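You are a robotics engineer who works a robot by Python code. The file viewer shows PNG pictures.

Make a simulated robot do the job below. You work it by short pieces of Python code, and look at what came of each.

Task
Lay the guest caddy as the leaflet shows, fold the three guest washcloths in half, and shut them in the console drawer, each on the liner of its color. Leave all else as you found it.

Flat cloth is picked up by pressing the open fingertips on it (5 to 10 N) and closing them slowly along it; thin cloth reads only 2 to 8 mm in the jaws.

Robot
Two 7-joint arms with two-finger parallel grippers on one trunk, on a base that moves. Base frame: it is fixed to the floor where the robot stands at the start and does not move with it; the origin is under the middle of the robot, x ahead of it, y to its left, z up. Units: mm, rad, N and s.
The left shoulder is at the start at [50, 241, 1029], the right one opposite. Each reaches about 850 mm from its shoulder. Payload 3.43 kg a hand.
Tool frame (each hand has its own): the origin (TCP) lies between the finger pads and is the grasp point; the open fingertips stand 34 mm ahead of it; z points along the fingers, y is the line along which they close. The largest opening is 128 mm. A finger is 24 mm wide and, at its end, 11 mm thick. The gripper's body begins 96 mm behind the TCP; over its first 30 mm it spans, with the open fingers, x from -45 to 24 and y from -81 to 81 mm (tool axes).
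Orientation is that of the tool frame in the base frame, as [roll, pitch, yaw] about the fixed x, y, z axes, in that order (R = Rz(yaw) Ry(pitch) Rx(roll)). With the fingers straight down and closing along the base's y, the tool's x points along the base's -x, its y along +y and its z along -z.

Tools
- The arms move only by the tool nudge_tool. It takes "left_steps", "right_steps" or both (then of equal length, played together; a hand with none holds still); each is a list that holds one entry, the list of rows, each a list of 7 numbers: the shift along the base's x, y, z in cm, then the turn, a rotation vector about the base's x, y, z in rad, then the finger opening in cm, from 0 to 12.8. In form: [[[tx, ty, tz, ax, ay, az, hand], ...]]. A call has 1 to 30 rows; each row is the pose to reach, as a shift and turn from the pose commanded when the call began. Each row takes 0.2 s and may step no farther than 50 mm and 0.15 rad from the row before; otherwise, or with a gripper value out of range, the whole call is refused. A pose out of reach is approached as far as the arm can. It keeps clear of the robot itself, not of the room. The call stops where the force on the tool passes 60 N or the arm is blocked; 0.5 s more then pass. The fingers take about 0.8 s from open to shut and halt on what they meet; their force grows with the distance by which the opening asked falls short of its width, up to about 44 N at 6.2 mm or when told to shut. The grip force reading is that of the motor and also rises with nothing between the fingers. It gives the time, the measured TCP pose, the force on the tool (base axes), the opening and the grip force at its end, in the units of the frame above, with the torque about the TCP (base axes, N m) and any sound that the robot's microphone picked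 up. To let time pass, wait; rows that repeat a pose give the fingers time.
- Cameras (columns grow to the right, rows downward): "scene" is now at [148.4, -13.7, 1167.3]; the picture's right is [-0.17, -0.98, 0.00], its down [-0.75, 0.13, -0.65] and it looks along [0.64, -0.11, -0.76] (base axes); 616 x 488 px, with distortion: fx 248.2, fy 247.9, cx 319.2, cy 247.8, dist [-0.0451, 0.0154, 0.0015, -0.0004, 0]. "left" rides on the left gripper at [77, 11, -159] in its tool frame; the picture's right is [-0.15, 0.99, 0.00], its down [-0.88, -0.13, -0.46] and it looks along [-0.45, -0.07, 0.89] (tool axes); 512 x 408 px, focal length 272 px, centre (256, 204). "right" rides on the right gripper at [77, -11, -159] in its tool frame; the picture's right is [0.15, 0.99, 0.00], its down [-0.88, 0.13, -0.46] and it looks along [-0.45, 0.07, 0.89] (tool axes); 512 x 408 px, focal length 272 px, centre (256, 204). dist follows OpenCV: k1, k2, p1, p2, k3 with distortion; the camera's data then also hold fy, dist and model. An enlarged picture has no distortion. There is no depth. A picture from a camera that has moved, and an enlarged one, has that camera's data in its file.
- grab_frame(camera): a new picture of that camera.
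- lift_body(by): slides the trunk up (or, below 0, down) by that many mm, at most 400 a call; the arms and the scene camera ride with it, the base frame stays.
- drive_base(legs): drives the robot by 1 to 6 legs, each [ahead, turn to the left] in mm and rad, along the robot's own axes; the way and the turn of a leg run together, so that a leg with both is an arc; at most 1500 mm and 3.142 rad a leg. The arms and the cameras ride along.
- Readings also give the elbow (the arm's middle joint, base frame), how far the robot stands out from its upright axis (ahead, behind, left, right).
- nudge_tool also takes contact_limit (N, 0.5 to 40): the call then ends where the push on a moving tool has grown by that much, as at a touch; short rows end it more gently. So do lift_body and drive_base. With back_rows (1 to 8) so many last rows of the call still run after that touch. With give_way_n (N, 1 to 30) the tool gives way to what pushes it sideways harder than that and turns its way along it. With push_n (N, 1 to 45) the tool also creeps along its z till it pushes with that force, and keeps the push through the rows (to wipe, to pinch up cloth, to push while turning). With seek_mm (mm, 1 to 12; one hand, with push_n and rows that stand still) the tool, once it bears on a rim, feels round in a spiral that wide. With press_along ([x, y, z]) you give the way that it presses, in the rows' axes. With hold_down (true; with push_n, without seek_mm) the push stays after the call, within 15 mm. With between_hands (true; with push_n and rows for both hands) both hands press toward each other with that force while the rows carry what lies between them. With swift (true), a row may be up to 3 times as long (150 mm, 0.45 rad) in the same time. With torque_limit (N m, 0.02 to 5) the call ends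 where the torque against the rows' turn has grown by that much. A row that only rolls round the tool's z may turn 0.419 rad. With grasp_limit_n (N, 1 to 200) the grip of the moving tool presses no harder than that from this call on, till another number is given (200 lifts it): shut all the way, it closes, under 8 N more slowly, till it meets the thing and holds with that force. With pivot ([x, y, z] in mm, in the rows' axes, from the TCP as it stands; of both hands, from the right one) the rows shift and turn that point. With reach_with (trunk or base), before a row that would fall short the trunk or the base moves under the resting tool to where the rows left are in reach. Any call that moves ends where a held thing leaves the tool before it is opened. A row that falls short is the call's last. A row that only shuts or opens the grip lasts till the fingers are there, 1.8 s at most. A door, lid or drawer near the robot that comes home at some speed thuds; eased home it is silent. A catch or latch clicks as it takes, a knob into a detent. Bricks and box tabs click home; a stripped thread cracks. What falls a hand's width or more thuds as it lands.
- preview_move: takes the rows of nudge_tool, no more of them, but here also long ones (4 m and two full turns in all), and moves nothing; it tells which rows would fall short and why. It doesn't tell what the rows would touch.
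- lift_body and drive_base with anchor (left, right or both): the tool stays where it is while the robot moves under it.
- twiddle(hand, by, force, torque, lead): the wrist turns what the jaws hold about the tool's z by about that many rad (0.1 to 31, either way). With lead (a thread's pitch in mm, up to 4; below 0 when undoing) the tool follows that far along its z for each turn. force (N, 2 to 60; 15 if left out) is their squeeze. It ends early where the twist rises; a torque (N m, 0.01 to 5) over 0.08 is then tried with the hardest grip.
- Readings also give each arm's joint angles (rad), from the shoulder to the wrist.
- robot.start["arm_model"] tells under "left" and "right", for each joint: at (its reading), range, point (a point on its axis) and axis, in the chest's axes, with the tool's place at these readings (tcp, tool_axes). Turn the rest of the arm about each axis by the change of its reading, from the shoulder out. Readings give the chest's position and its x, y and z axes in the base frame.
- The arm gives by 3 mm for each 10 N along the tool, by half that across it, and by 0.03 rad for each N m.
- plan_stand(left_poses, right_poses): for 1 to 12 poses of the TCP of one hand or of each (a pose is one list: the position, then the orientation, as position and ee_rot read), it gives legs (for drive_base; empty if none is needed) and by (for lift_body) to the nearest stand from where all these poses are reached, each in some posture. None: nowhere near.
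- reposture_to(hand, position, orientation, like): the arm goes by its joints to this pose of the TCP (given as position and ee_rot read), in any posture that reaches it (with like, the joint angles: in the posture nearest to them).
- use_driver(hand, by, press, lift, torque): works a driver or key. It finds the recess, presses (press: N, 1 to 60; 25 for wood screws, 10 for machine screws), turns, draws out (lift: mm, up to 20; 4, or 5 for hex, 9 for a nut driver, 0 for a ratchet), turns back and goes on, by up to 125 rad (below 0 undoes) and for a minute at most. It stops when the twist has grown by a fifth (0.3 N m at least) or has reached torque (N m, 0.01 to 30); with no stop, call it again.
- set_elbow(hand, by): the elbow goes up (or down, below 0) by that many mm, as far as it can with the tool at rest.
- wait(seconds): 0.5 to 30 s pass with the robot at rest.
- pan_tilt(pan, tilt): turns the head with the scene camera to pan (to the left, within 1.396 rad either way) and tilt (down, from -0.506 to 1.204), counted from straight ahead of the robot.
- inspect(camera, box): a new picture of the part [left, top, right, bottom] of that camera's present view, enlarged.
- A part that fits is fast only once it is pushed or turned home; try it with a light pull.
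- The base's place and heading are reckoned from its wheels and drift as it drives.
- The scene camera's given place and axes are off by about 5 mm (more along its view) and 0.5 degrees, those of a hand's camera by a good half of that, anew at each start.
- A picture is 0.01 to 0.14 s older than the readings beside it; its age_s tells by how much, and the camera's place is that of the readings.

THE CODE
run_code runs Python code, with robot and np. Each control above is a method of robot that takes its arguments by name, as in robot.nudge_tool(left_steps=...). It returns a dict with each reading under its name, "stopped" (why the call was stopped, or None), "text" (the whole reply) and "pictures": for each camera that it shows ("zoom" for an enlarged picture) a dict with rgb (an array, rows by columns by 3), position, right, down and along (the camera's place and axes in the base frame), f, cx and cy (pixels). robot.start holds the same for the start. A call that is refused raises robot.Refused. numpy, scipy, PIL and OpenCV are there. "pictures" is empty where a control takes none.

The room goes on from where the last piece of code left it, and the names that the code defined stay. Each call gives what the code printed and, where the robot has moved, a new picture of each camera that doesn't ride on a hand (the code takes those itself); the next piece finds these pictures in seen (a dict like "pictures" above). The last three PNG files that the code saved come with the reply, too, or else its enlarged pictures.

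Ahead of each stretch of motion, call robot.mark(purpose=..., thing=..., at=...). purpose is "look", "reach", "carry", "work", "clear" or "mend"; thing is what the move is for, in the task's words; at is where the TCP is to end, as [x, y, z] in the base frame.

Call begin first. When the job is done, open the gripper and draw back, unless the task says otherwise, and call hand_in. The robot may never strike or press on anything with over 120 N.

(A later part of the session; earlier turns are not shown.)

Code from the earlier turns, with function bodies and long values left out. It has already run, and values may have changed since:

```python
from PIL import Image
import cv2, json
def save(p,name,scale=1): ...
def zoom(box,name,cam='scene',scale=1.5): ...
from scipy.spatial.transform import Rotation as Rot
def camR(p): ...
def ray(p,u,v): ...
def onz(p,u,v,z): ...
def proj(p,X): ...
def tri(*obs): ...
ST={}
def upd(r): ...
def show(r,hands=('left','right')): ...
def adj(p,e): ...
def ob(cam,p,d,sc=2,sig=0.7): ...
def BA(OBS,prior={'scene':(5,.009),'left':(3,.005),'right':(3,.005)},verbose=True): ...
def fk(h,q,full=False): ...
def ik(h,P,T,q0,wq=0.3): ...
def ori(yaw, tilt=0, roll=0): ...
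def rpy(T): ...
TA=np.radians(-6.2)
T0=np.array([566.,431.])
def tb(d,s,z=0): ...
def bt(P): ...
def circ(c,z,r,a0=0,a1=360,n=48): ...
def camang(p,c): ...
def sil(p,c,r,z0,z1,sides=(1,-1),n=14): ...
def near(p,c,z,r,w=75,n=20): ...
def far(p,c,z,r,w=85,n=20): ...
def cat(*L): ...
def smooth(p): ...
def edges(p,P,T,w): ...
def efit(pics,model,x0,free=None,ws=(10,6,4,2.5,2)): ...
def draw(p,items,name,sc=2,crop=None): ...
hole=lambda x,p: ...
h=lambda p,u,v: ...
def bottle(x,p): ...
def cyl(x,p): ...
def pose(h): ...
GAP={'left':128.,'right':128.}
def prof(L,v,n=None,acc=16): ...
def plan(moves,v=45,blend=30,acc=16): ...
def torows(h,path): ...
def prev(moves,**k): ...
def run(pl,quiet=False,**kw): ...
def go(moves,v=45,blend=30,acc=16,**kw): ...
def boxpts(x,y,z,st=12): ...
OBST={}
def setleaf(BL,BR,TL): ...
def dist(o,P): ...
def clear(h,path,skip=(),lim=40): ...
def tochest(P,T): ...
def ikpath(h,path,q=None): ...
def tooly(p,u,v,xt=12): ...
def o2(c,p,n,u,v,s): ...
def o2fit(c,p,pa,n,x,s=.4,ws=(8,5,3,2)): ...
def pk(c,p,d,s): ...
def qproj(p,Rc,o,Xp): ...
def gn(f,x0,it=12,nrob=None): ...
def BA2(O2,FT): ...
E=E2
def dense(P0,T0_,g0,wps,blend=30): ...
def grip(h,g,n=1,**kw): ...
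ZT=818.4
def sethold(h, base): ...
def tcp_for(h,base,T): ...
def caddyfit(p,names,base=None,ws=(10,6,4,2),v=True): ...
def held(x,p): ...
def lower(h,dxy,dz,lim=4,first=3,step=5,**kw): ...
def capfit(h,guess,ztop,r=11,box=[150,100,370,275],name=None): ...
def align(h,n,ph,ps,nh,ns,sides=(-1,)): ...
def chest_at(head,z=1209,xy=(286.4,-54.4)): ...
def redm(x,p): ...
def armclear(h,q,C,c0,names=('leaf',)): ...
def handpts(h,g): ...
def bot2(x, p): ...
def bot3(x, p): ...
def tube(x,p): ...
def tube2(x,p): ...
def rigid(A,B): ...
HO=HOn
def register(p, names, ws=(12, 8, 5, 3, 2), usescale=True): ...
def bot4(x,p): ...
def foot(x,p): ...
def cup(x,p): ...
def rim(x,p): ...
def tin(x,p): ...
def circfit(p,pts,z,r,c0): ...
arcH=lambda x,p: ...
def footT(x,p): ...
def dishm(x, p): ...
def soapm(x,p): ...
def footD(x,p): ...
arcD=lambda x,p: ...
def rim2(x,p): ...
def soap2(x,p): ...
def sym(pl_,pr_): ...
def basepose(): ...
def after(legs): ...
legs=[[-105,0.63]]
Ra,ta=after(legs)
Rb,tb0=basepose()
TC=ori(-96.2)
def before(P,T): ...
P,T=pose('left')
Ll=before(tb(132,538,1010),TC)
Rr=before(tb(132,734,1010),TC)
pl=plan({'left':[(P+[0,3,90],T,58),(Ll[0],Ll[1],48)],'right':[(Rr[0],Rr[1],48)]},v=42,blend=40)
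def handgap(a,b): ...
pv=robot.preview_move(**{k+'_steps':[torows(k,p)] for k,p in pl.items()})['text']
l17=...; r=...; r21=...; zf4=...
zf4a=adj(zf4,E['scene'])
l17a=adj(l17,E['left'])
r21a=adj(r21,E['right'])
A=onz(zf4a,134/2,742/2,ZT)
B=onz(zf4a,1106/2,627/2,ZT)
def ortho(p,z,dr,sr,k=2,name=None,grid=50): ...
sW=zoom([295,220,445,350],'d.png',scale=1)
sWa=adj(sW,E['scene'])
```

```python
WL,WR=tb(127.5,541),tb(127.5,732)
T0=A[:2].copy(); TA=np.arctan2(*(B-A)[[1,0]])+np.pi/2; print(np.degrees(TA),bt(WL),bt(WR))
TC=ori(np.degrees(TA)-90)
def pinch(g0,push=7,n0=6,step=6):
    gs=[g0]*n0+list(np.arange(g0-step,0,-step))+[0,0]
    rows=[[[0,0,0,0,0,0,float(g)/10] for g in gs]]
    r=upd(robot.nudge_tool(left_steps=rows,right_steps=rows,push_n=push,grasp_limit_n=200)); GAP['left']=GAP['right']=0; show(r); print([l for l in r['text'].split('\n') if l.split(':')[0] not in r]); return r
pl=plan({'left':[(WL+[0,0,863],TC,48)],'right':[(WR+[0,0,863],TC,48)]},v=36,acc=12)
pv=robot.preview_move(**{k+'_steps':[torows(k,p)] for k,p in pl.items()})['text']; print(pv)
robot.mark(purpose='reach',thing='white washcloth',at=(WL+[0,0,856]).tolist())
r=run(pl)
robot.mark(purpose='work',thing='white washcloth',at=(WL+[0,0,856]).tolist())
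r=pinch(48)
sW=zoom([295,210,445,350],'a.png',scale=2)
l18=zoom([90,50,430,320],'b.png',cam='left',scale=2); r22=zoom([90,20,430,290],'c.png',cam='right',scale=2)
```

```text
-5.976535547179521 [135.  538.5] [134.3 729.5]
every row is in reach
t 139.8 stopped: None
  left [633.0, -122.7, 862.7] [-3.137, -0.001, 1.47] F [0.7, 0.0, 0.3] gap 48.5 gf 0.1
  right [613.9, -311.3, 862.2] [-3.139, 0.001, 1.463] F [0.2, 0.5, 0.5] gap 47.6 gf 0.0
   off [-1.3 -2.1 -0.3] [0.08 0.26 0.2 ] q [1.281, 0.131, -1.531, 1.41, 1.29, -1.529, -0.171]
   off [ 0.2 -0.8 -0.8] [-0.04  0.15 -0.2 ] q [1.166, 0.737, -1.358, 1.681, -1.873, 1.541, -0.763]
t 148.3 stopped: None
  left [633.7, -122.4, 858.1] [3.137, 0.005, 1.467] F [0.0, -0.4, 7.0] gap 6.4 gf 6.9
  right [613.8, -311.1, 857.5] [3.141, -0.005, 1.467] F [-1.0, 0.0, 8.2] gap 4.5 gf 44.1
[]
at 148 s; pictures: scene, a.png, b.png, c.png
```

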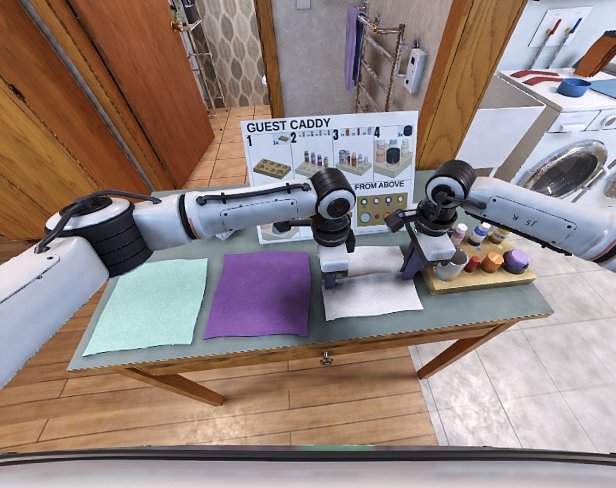

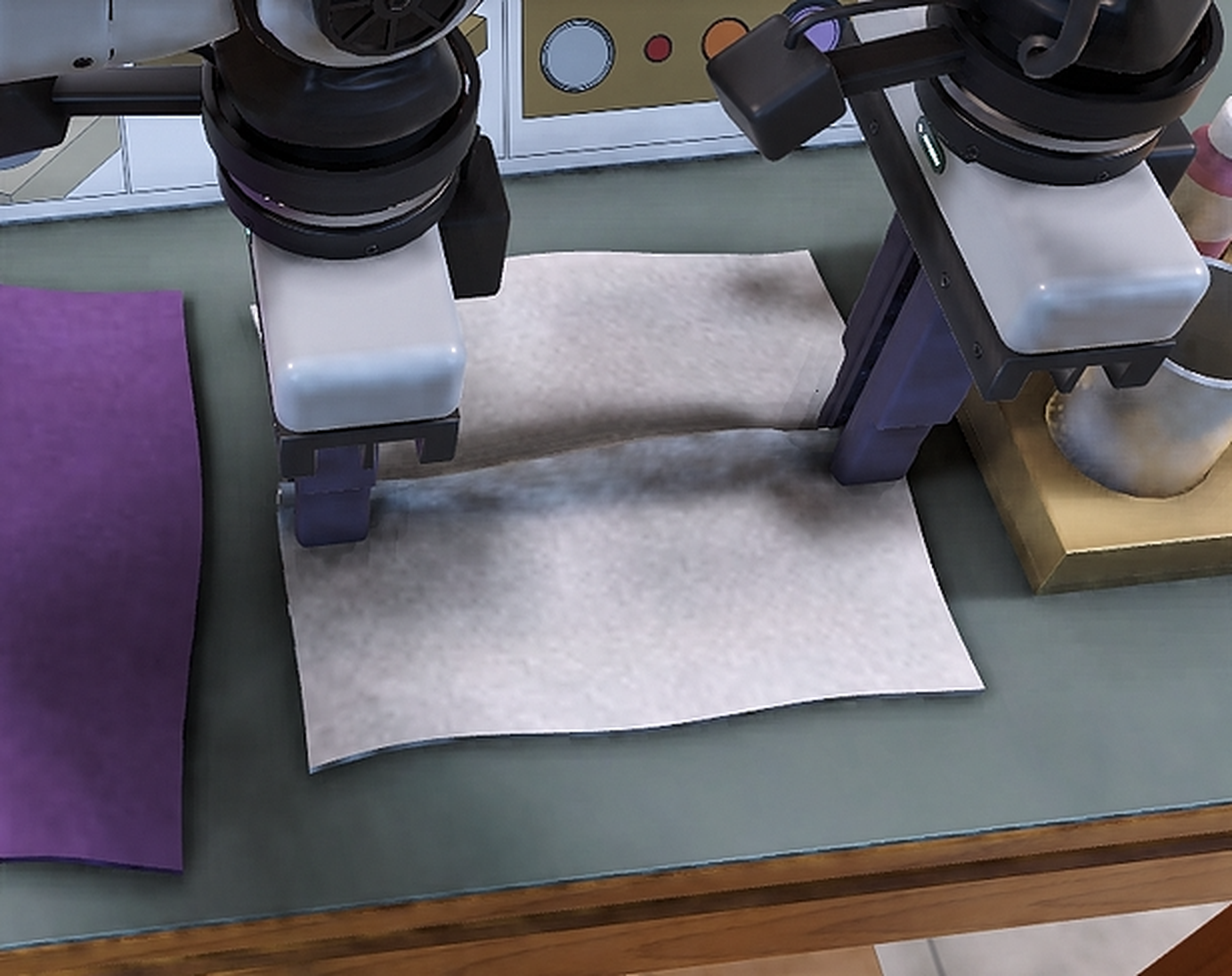

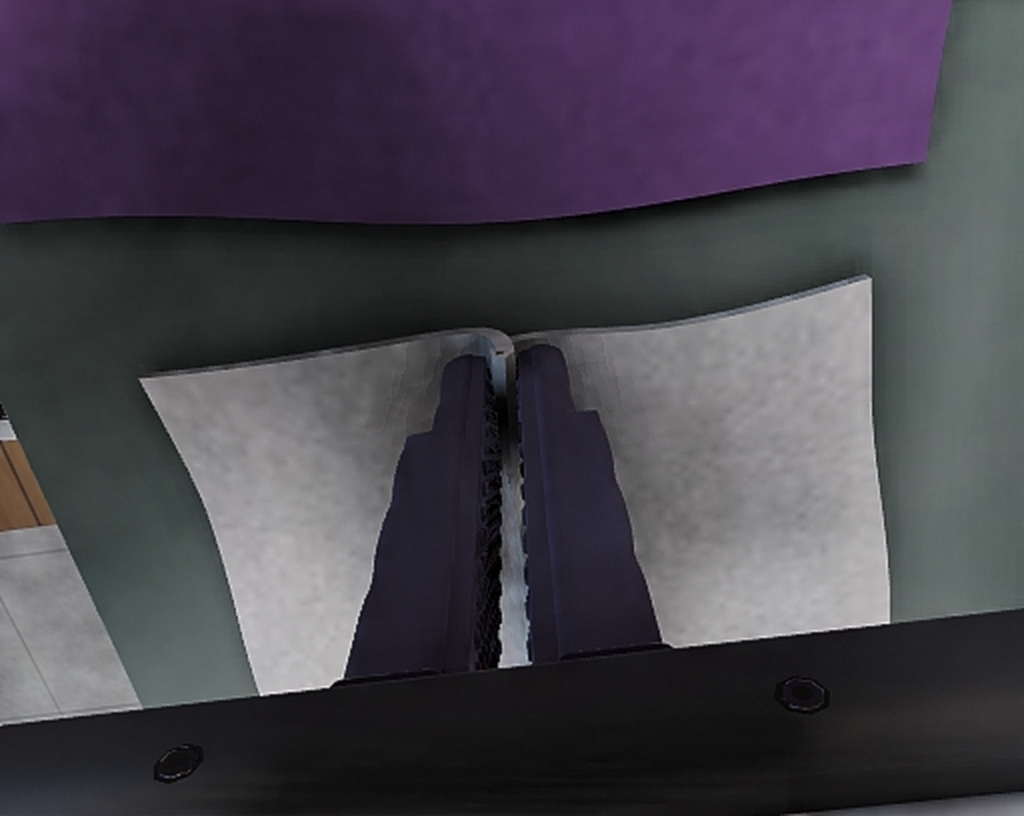

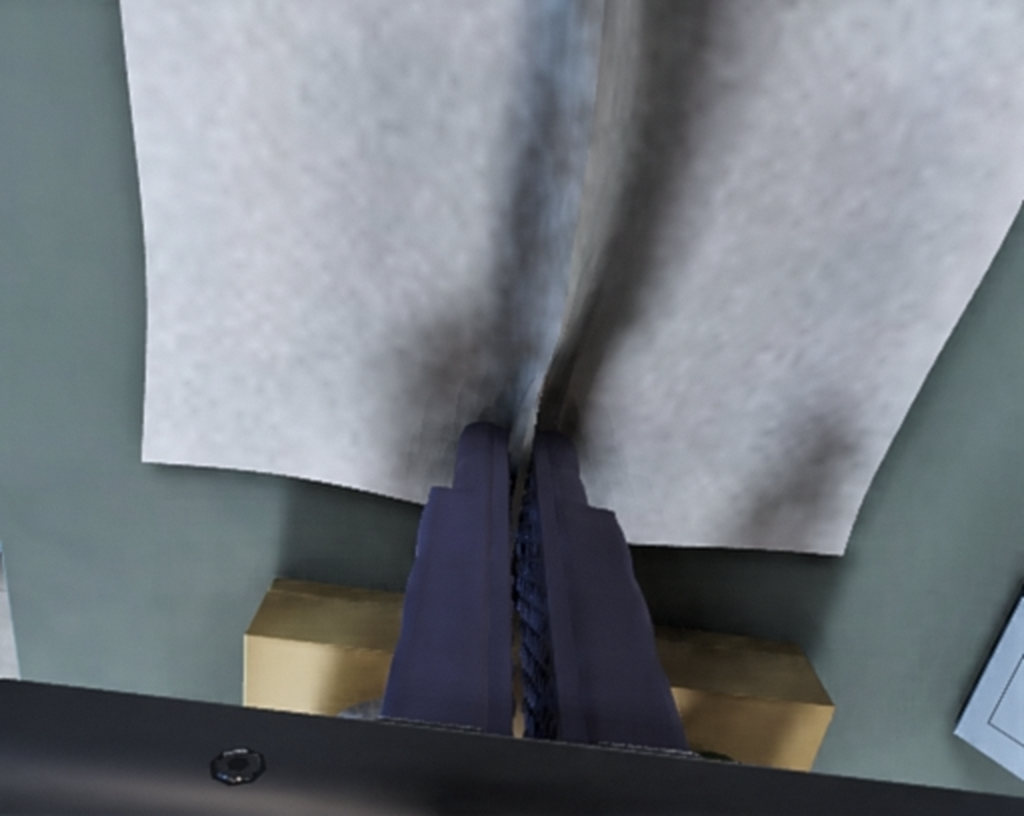

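```python
def both(offs,T=None,g=None,v=30,blend=25,acc=12,**kw):
    # same path for both hands: offs are (d,s,z) steps in the table frame from the present poses
    mv={}
    for hh in('left','right'):
        P,T_=pose(hh); mv[hh]=[(P+tb(o[0],o[1],o[2])-tb(0,0,0),(T_ if len(o)<4 else Rot.from_rotvec(-np.radians(o[3])*np.array([-np.sin(TA),np.cos(TA),0])).as_matrix()@T_),GAP[hh] if g is None else g) for o in offs]
    return plan(mv,v=v,blend=blend,acc=acc)
def pv2(pl): return robot.preview_move(**{k+'_steps':[torows(k,p)] for k,p in pl.items()})['text']
r=run(both([(0,0,25)],v=10,acc=6))
sW=zoom([295,210,445,350],'a.png',scale=1.5)
l18=zoom([90,50,430,320],'b.png',cam='left',scale=1.5)
```

```text
t 149.5 stopped: None
  left [633.1, -122.4, 880.6] [3.139, 0.004, 1.467] F [0.6, -1.2, -0.5] gap 5.9 gf 5.5
  right [613.4, -311.7, 879.7] [-3.141, -0.005, 1.467] F [-0.3, 1.2, 0.0] gap 4.5 gf 44.2
   off [-0.6 -0.  -2.5] [ 0.07  0.11 -0.  ] q [1.3, 0.138, -1.508, 1.442, 1.3, -1.557, -0.161]
   off [-0.4 -0.6 -2.8] [0.01 0.07 0.  ] q [1.19, 0.745, -1.34, 1.7, -1.845, 1.573, -0.764]
at 150 s; pictures: scene, a.png, b.png
```

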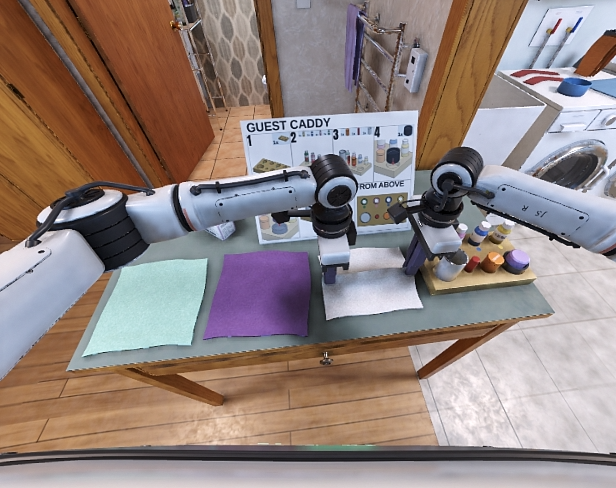

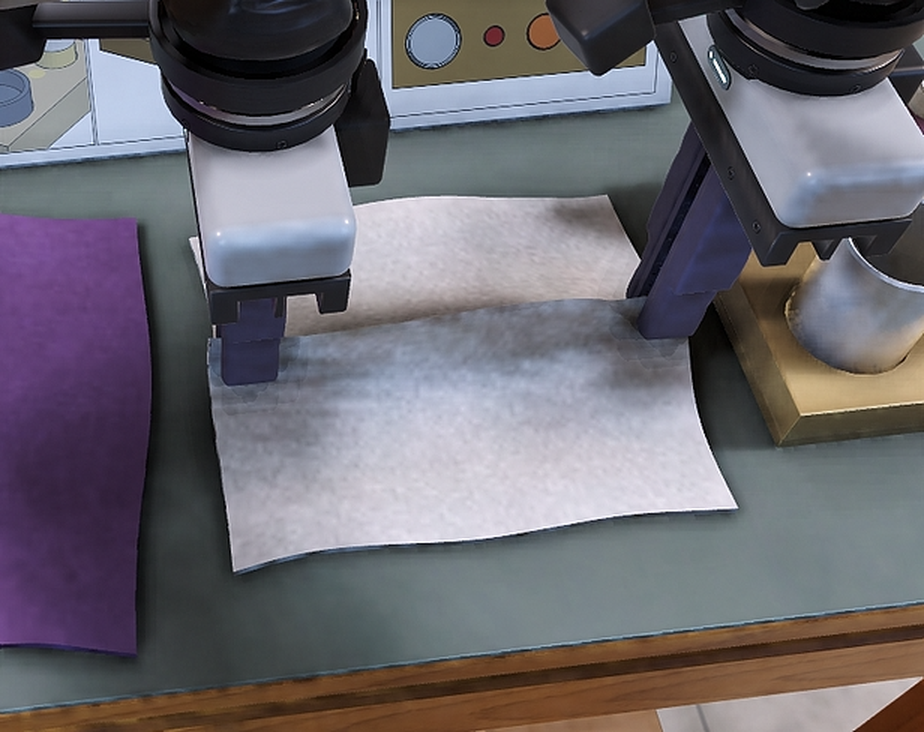

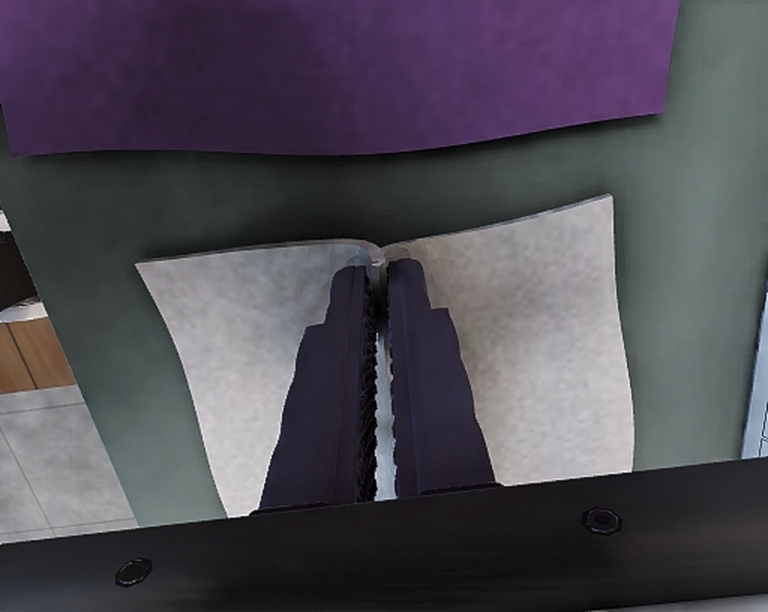

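```python
r=grip('left',0,grasp_limit_n=200)
if ST['left_gripper_force']>15:
    pl=both([(30,0,82)],v=24,acc=10); print(pv2(pl))
    r=run(pl)
sW=zoom([295,190,455,350],'a.png',scale=2)
l18=zoom([90,30,430,300],'b.png',cam='left',scale=1.5); r22=zoom([90,0,430,270],'c.png',cam='right',scale=1.5)
```

```text
t 149.8 stopped: None
  left [633.2, -122.3, 880.5] [3.139, 0.004, 1.467] F [0.1, -1.2, 0.4] gap 5.9 gf 6.2
at 150 s; pictures: scene, a.png, b.png, c.png
```

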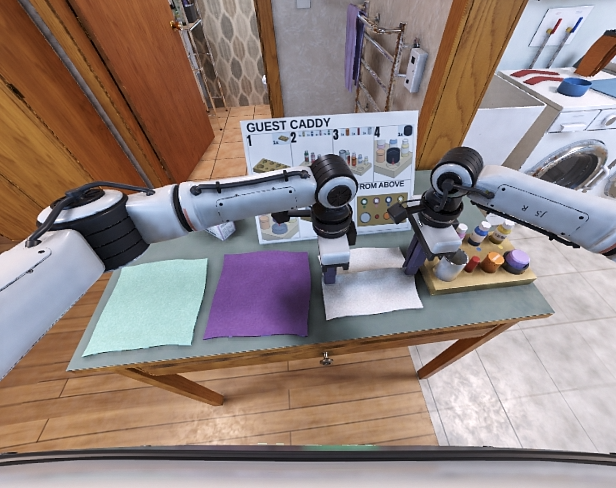

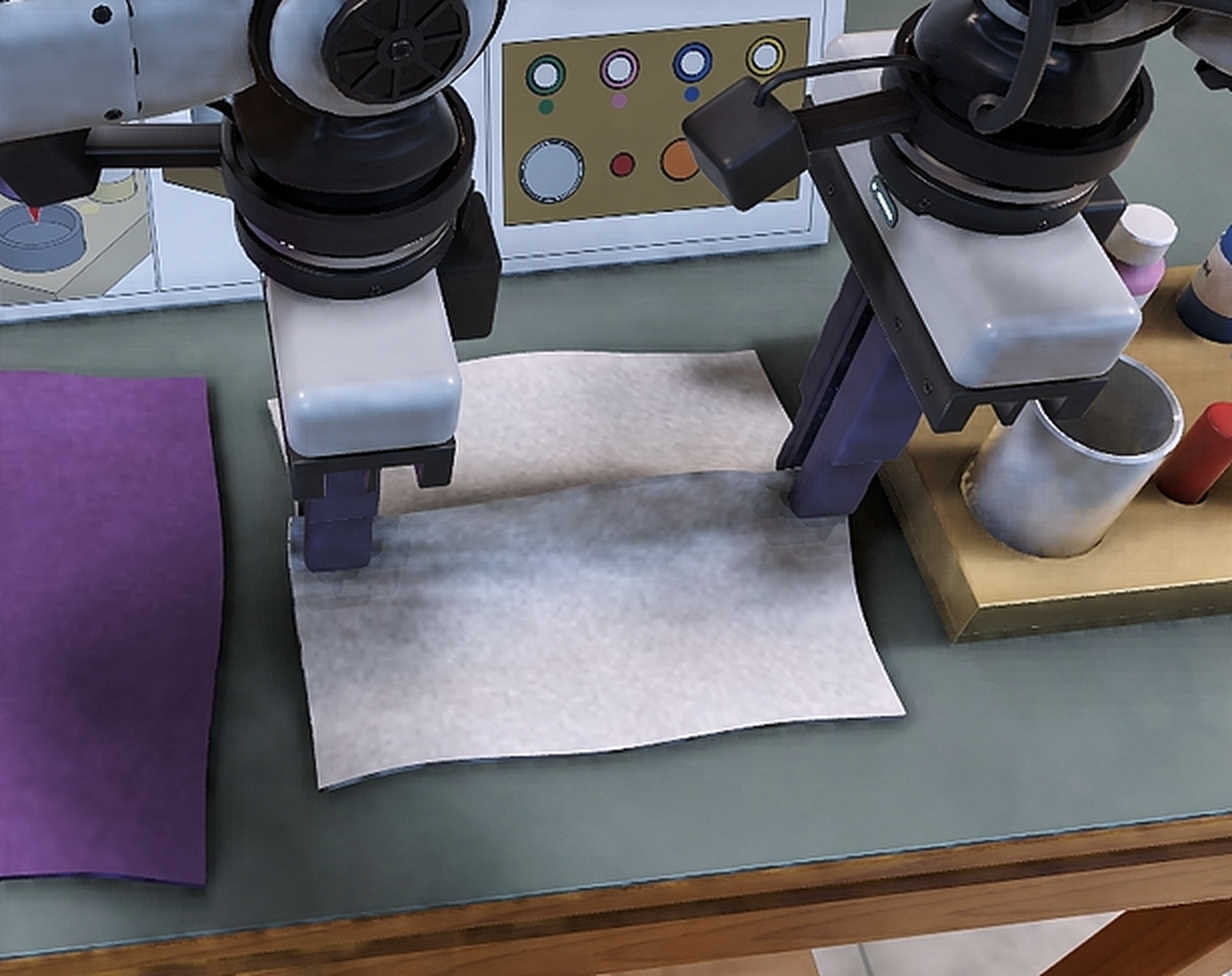

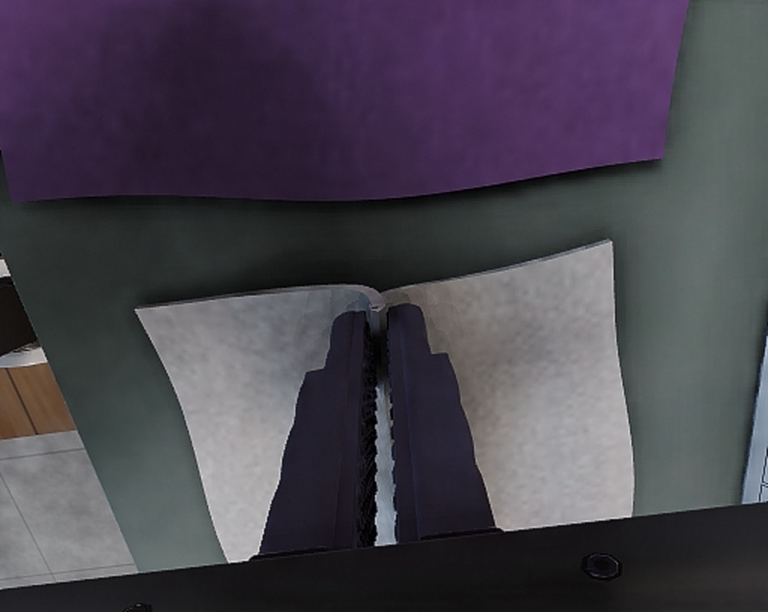

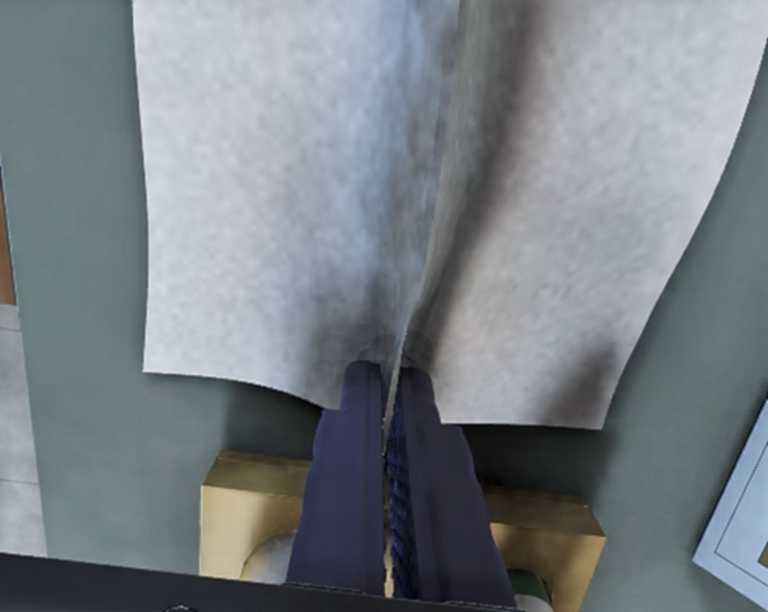

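```python
pl=both([(28,0,74)],v=22,acc=10); print(pv2(pl))
r=run(pl)
sW=zoom([295,190,455,350],'a.png',scale=2)
l18=zoom([90,30,430,300],'b.png',cam='left',scale=1.5); r22=zoom([90,0,430,270],'c.png',cam='right',scale=1.5)
```

```text
every row is in reach
t 151.3 stopped: None
  left [661.0, -124.7, 954.1] [3.139, 0.004, 1.465] F [0.4, -0.9, -0.1] gap 5.9 gf 6.0
  right [640.4, -315.3, 953.1] [3.141, 0.003, 1.466] F [1.0, 1.2, -0.2] gap 4.5 gf 44.2
   off [-0.   0.5 -0.4] [ 0.    0.   -0.11] q [1.417, 0.12, -1.41, 1.367, 1.391, -1.674, -0.232]
   off [-0.9 -0.8 -0.5] [-0.46 -0.02 -0.06] q [1.328, 0.689, -1.281, 1.616, -1.754, 1.712, -0.799]
at 153 s; pictures: scene, a.png, b.png, c.png
```

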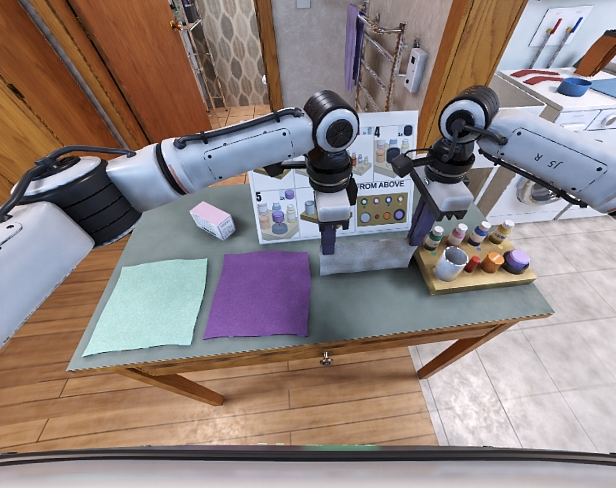

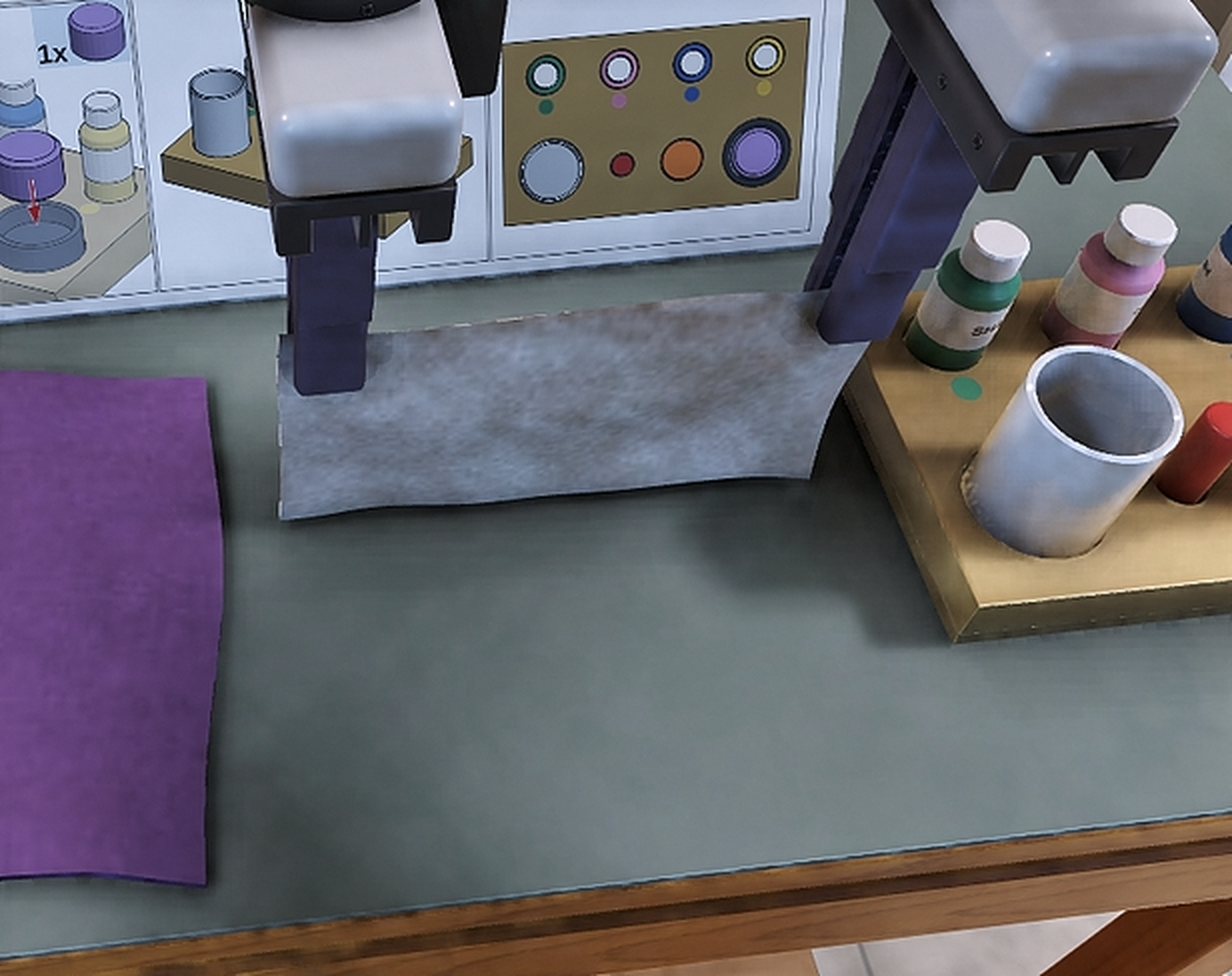

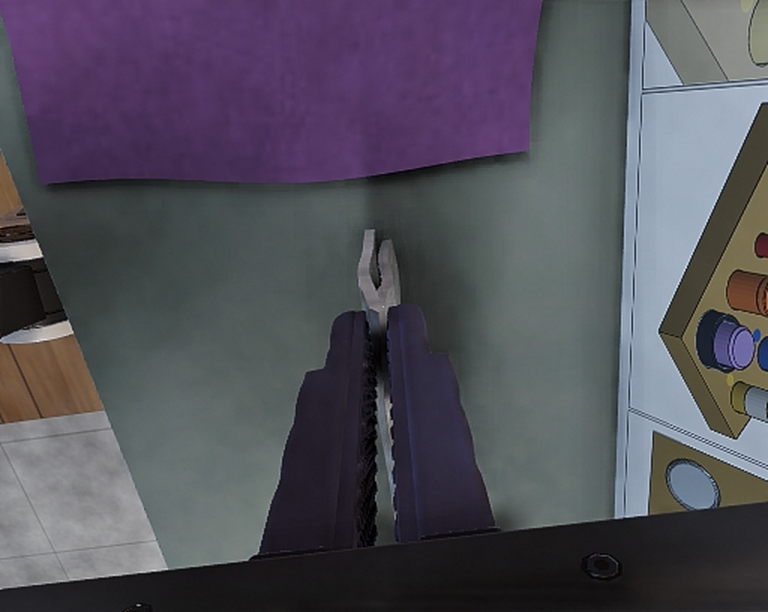

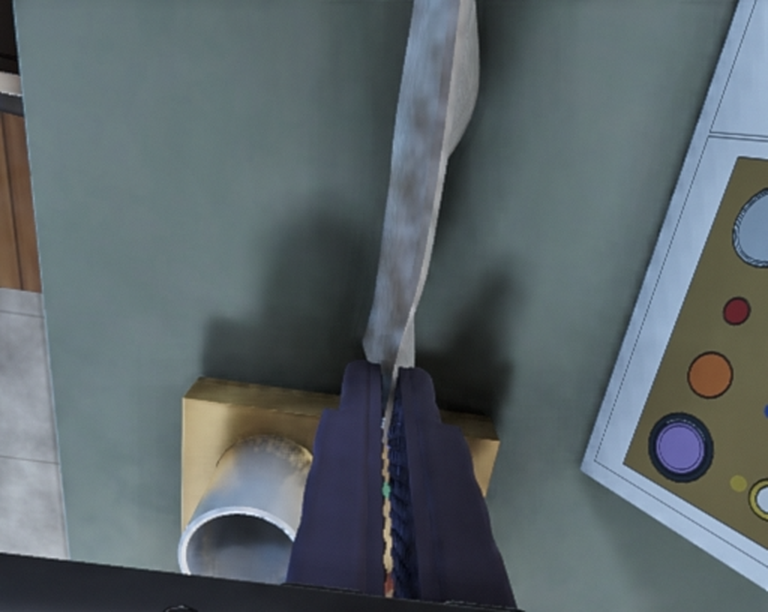

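```python
pl=both([(-40,0,-22),(-112,0,-84),(-132,0,-89)],v=20,acc=10); print(len(pl['left']),pv2(pl))
r=run(pl)
sW=zoom([295,230,455,370],'a.png',scale=2)
l18=zoom([130,60,470,330],'b.png',cam='left',scale=2); r22=zoom([130,0,470,270],'c.png',cam='right',scale=1.5)
```

```text
10 every row is in reach
t 155.3 stopped: None
  left [529.1, -111.3, 865.6] [-3.14, 0.003, 1.466] F [1.2, -0.9, 0.3] gap 5.8 gf 5.0
  right [509.4, -299.6, 864.9] [3.136, 0.002, 1.466] F [1.4, 0.2, 2.3] gap 4.5 gf 44.2
   off [-0.6 -0.3  0.5] [0.08 0.23 0.06] q [1.222, 0.155, -1.567, 1.775, 1.223, -1.588, 0.159]
   off [0.3 2.  0.8] [ 0.03 -0.29  0.  ] q [1.073, 0.956, -1.367, 2.115, -1.923, 1.538, -0.552]
at 155 s; pictures: scene, a.png, b.png, c.png
```

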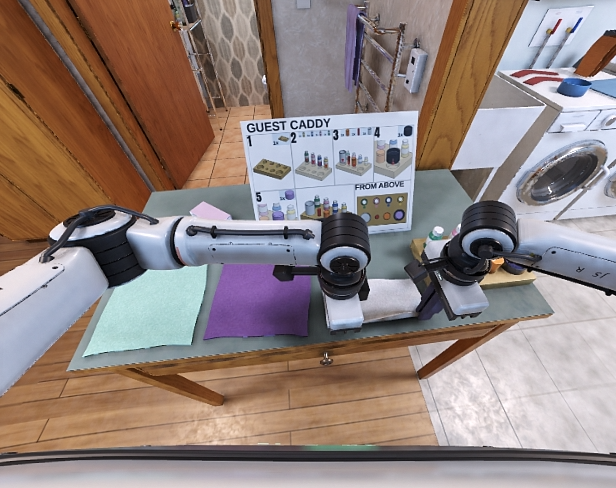

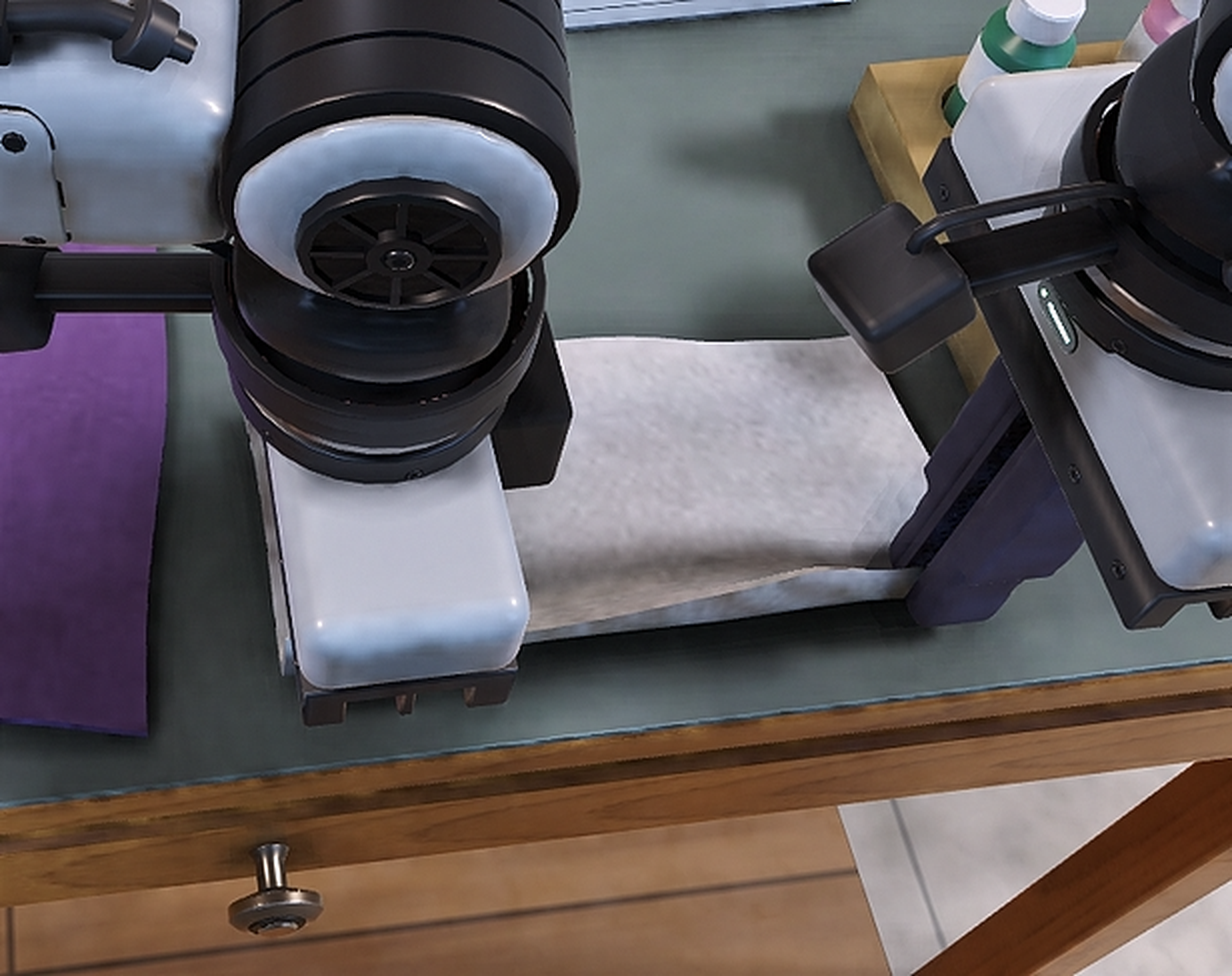

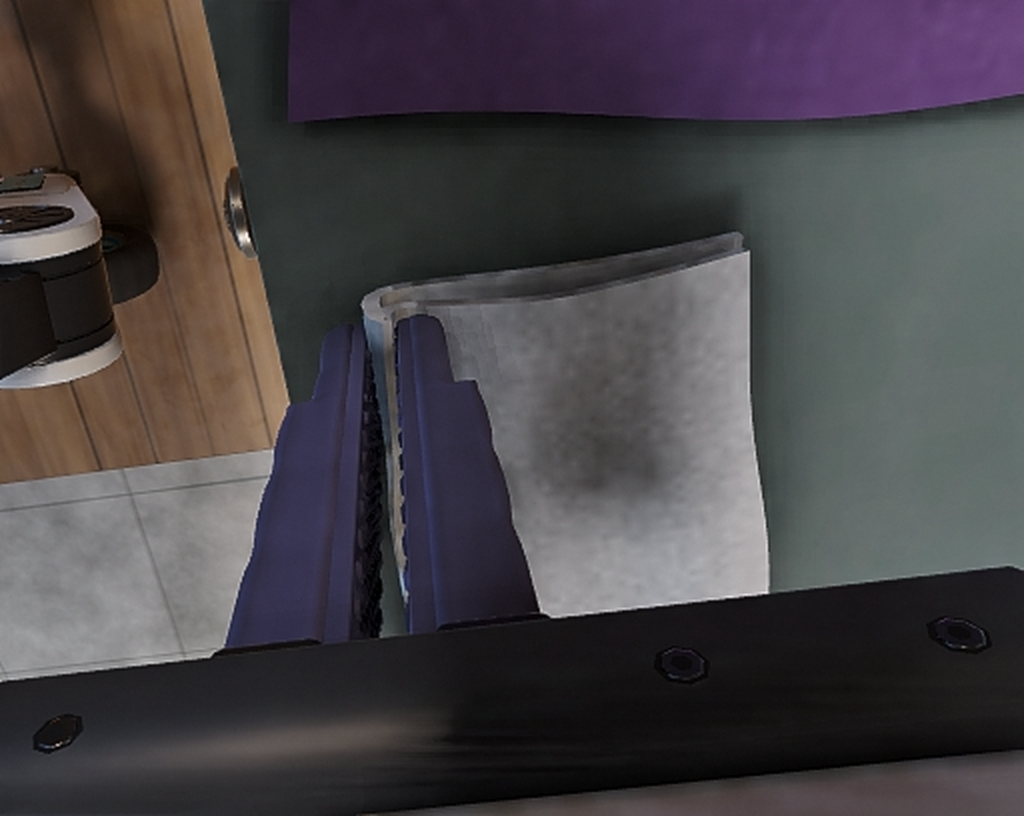

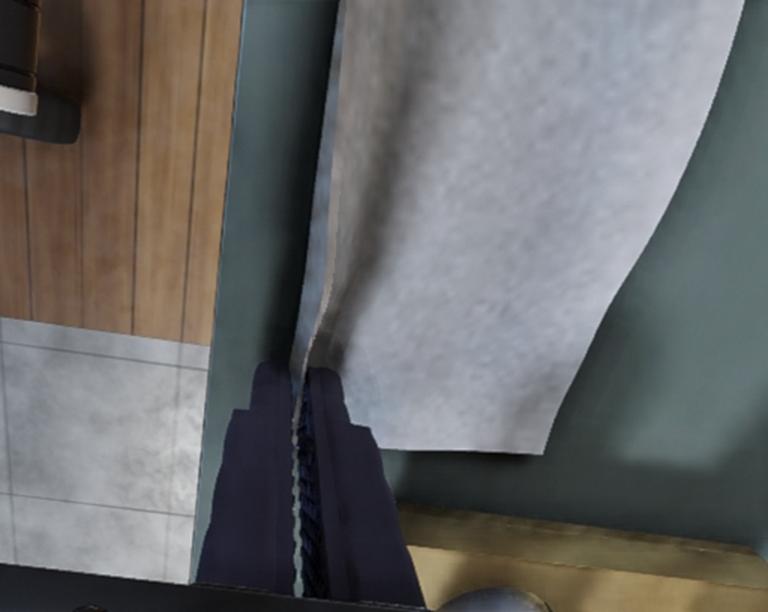

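```python
robot.mark(purpose='clear',thing='white washcloth',at=(pose('left')[0]+[0,0,60]).tolist())
rows=[[[0,0,.2,0,0,0,1.4],[0,0,.4,0,0,0,2.4],[0,0,.6,0,0,0,3.4],[0,0,1.5,0,0,0,4.8],[0,0,3.5,0,0,0,4.8],[0,0,6,0,0,0,4.8]]]
r=upd(robot.nudge_tool(left_steps=rows,right_steps=rows)); GAP['left']=GAP['right']=48; show(r)
sW=zoom([295,230,455,370],'a.png',scale=1.5)
l18=zoom([150,40,410,250],'b.png',cam='left',scale=2); r22=zoom([130,0,470,270],'c.png',cam='right',scale=1.5)
```

```text
t 157.0 stopped: None
  left [527.4, -112.0, 926.0] [3.141, 0.003, 1.466] F [-0.1, 0.4, -0.8] gap 48.3 gf 0.1
  right [509.8, -300.6, 924.2] [3.14, -0.002, 1.462] F [-0.1, 0.5, 0.0] gap 47.5 gf 0.0
at 157 s; pictures: scene, a.png, b.png, c.png
```

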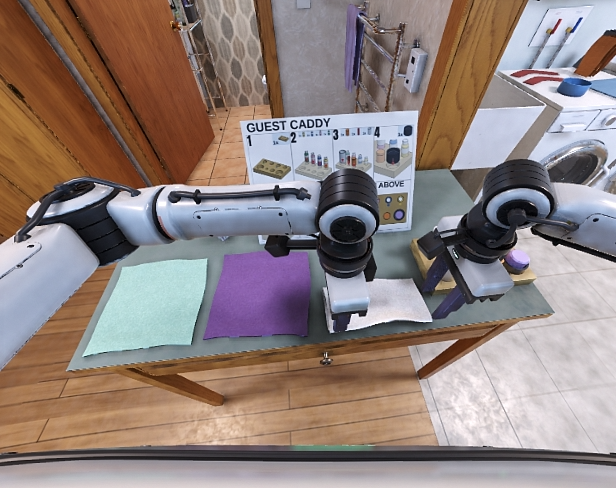

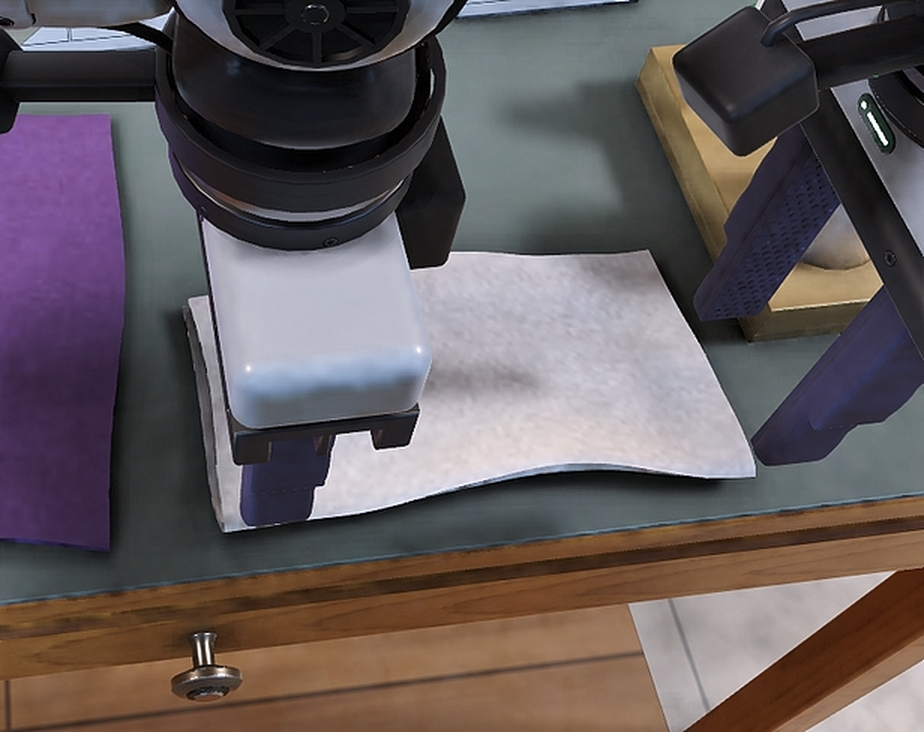

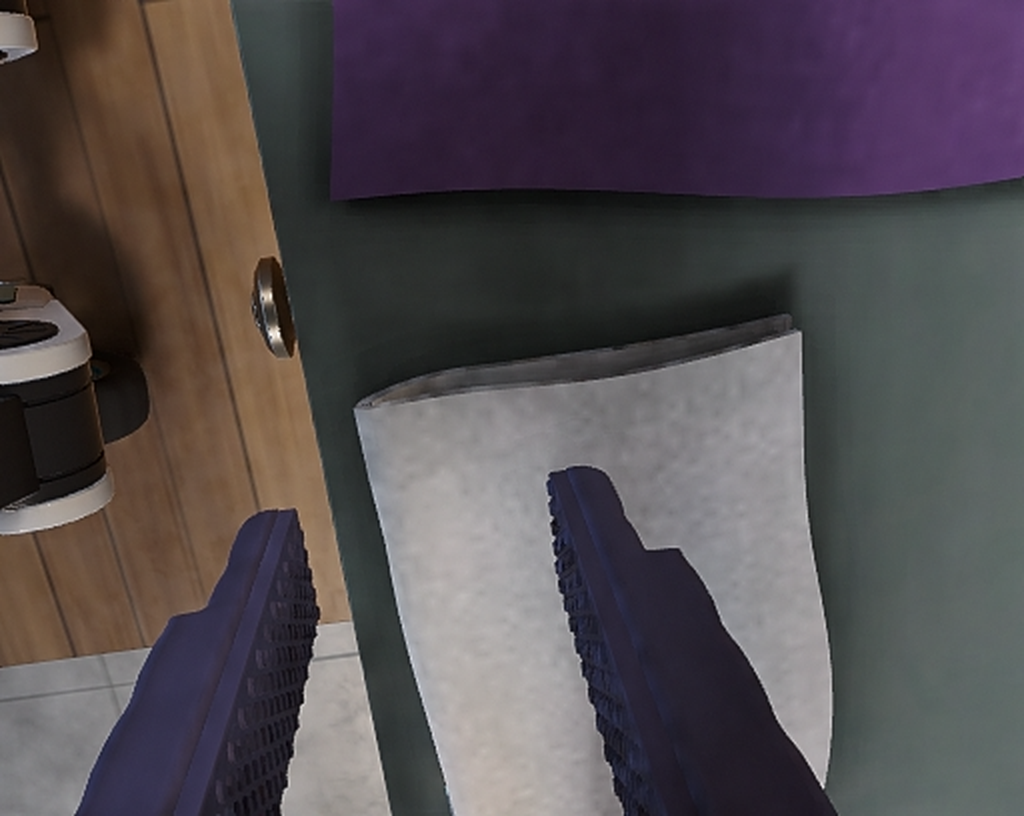

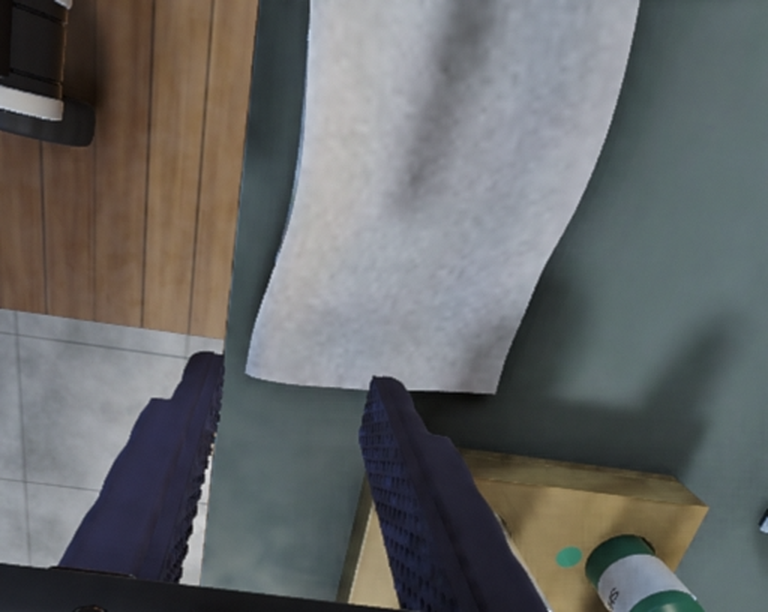

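```python
sWa=adj(sW,E['scene']); l18a=adj(l18,E['left']); r22a=adj(r22,E['right'])
h15=lambda p,u,v:(p,u/1.5-.17,v/1.5-.17)
for n,t in(('apex L',tri(h15(sWa,224,530),h(l18a,354,408))),('apex R',tri(h15(sWa,755,476),h15(r22a,247,374))),('far L top',tri(h15(sWa,188,298),h(l18a,801,331))),('far R top',tri(h15(sWa,648,250),h15(r22a,497,393)))):
    print(n,t,bt(t[0]))
print('knob',[(t,bt(t[0])) for t in [tri(h15(sWa,206,683),h(l18a,272,306))]],'stem foot',bt(onz(sWa,203/1.5,634/1.5,729)))
sP=zoom([60,230,330,385],'d.png',scale=1); sPa=adj(sP,E['scene'])
ortho(sPa,823,(-30,280),(-10,530),2,'a.png')
ortho(sWa,830,(-30,170),(490,790),3,'b.png')
```

```text
apex L (array([512.8, -94.7, 839.1]), [0.3, 0.3]) [ 11.5 525.4]
apex R (array([ 492.3, -316.6,  822.1]), [0.3, 0.3]) [ 14.2 748.2]
far L top (array([ 615.8, -103.5,  839.8]), [0.1, 0.1]) [114.8 523.4]
far R top (array([ 604.8, -322.1,  820.5]), [1.2, 1.2]) [126.6 742. ]
knob [((array([483.5, -81.7, 735.5]), [0.2, 0.2]), array([-19. , 515.5]))] stem foot [  3.2 517.1]
at 157 s; pictures: d.png, a.png, b.png
```

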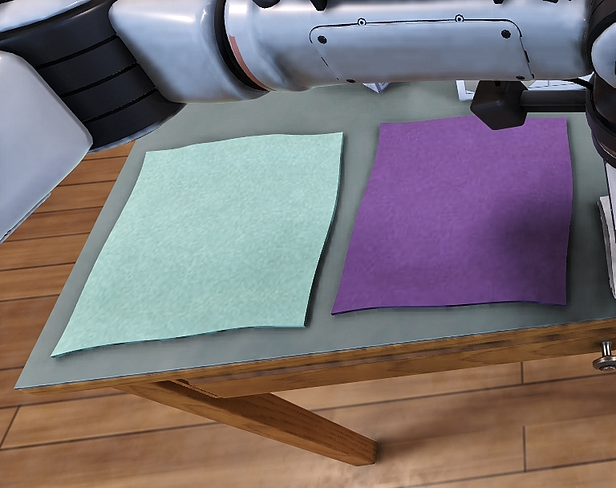

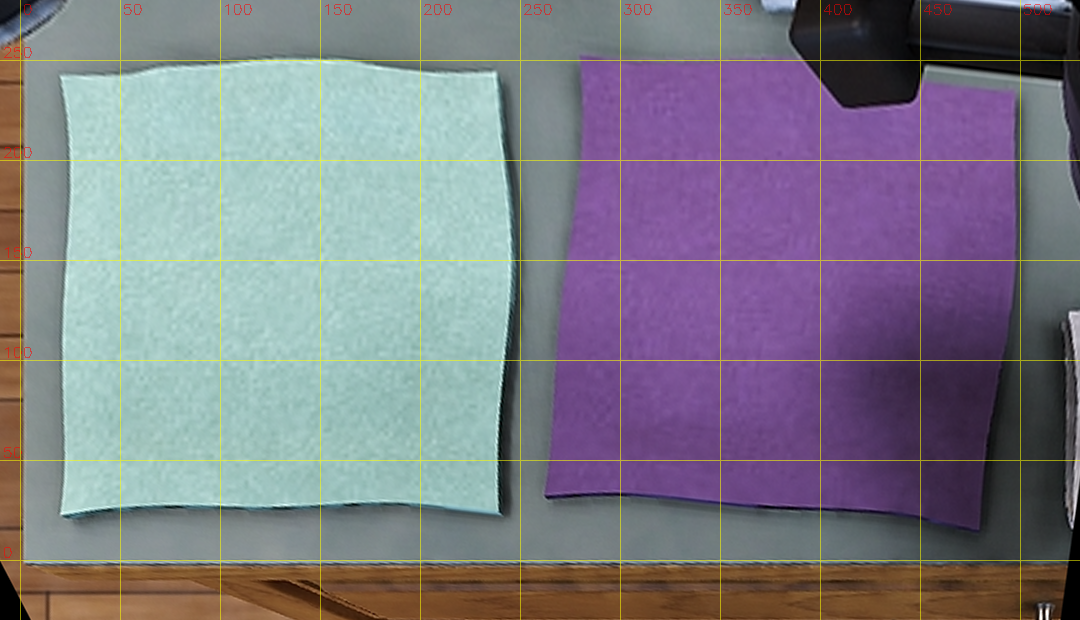

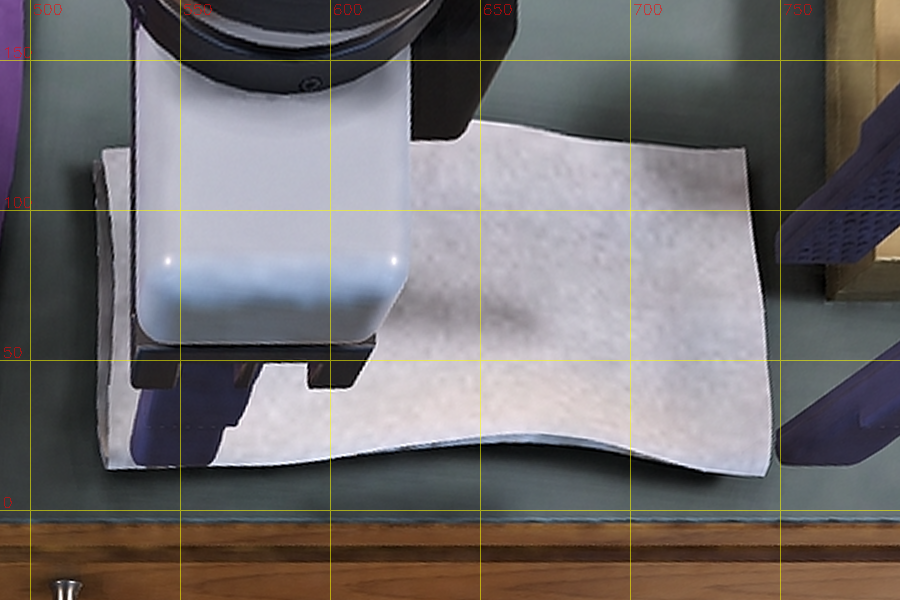

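```python
r=robot.grab_frame(camera='scene')
p=r['pictures']['scene']
from PIL import Image
Image.fromarray(p['rgb']).resize((1232,976),Image.LANCZOS).save('s.png')
print(r['text'])
```

```text
taken
at 157 s; pictures: s.png
```

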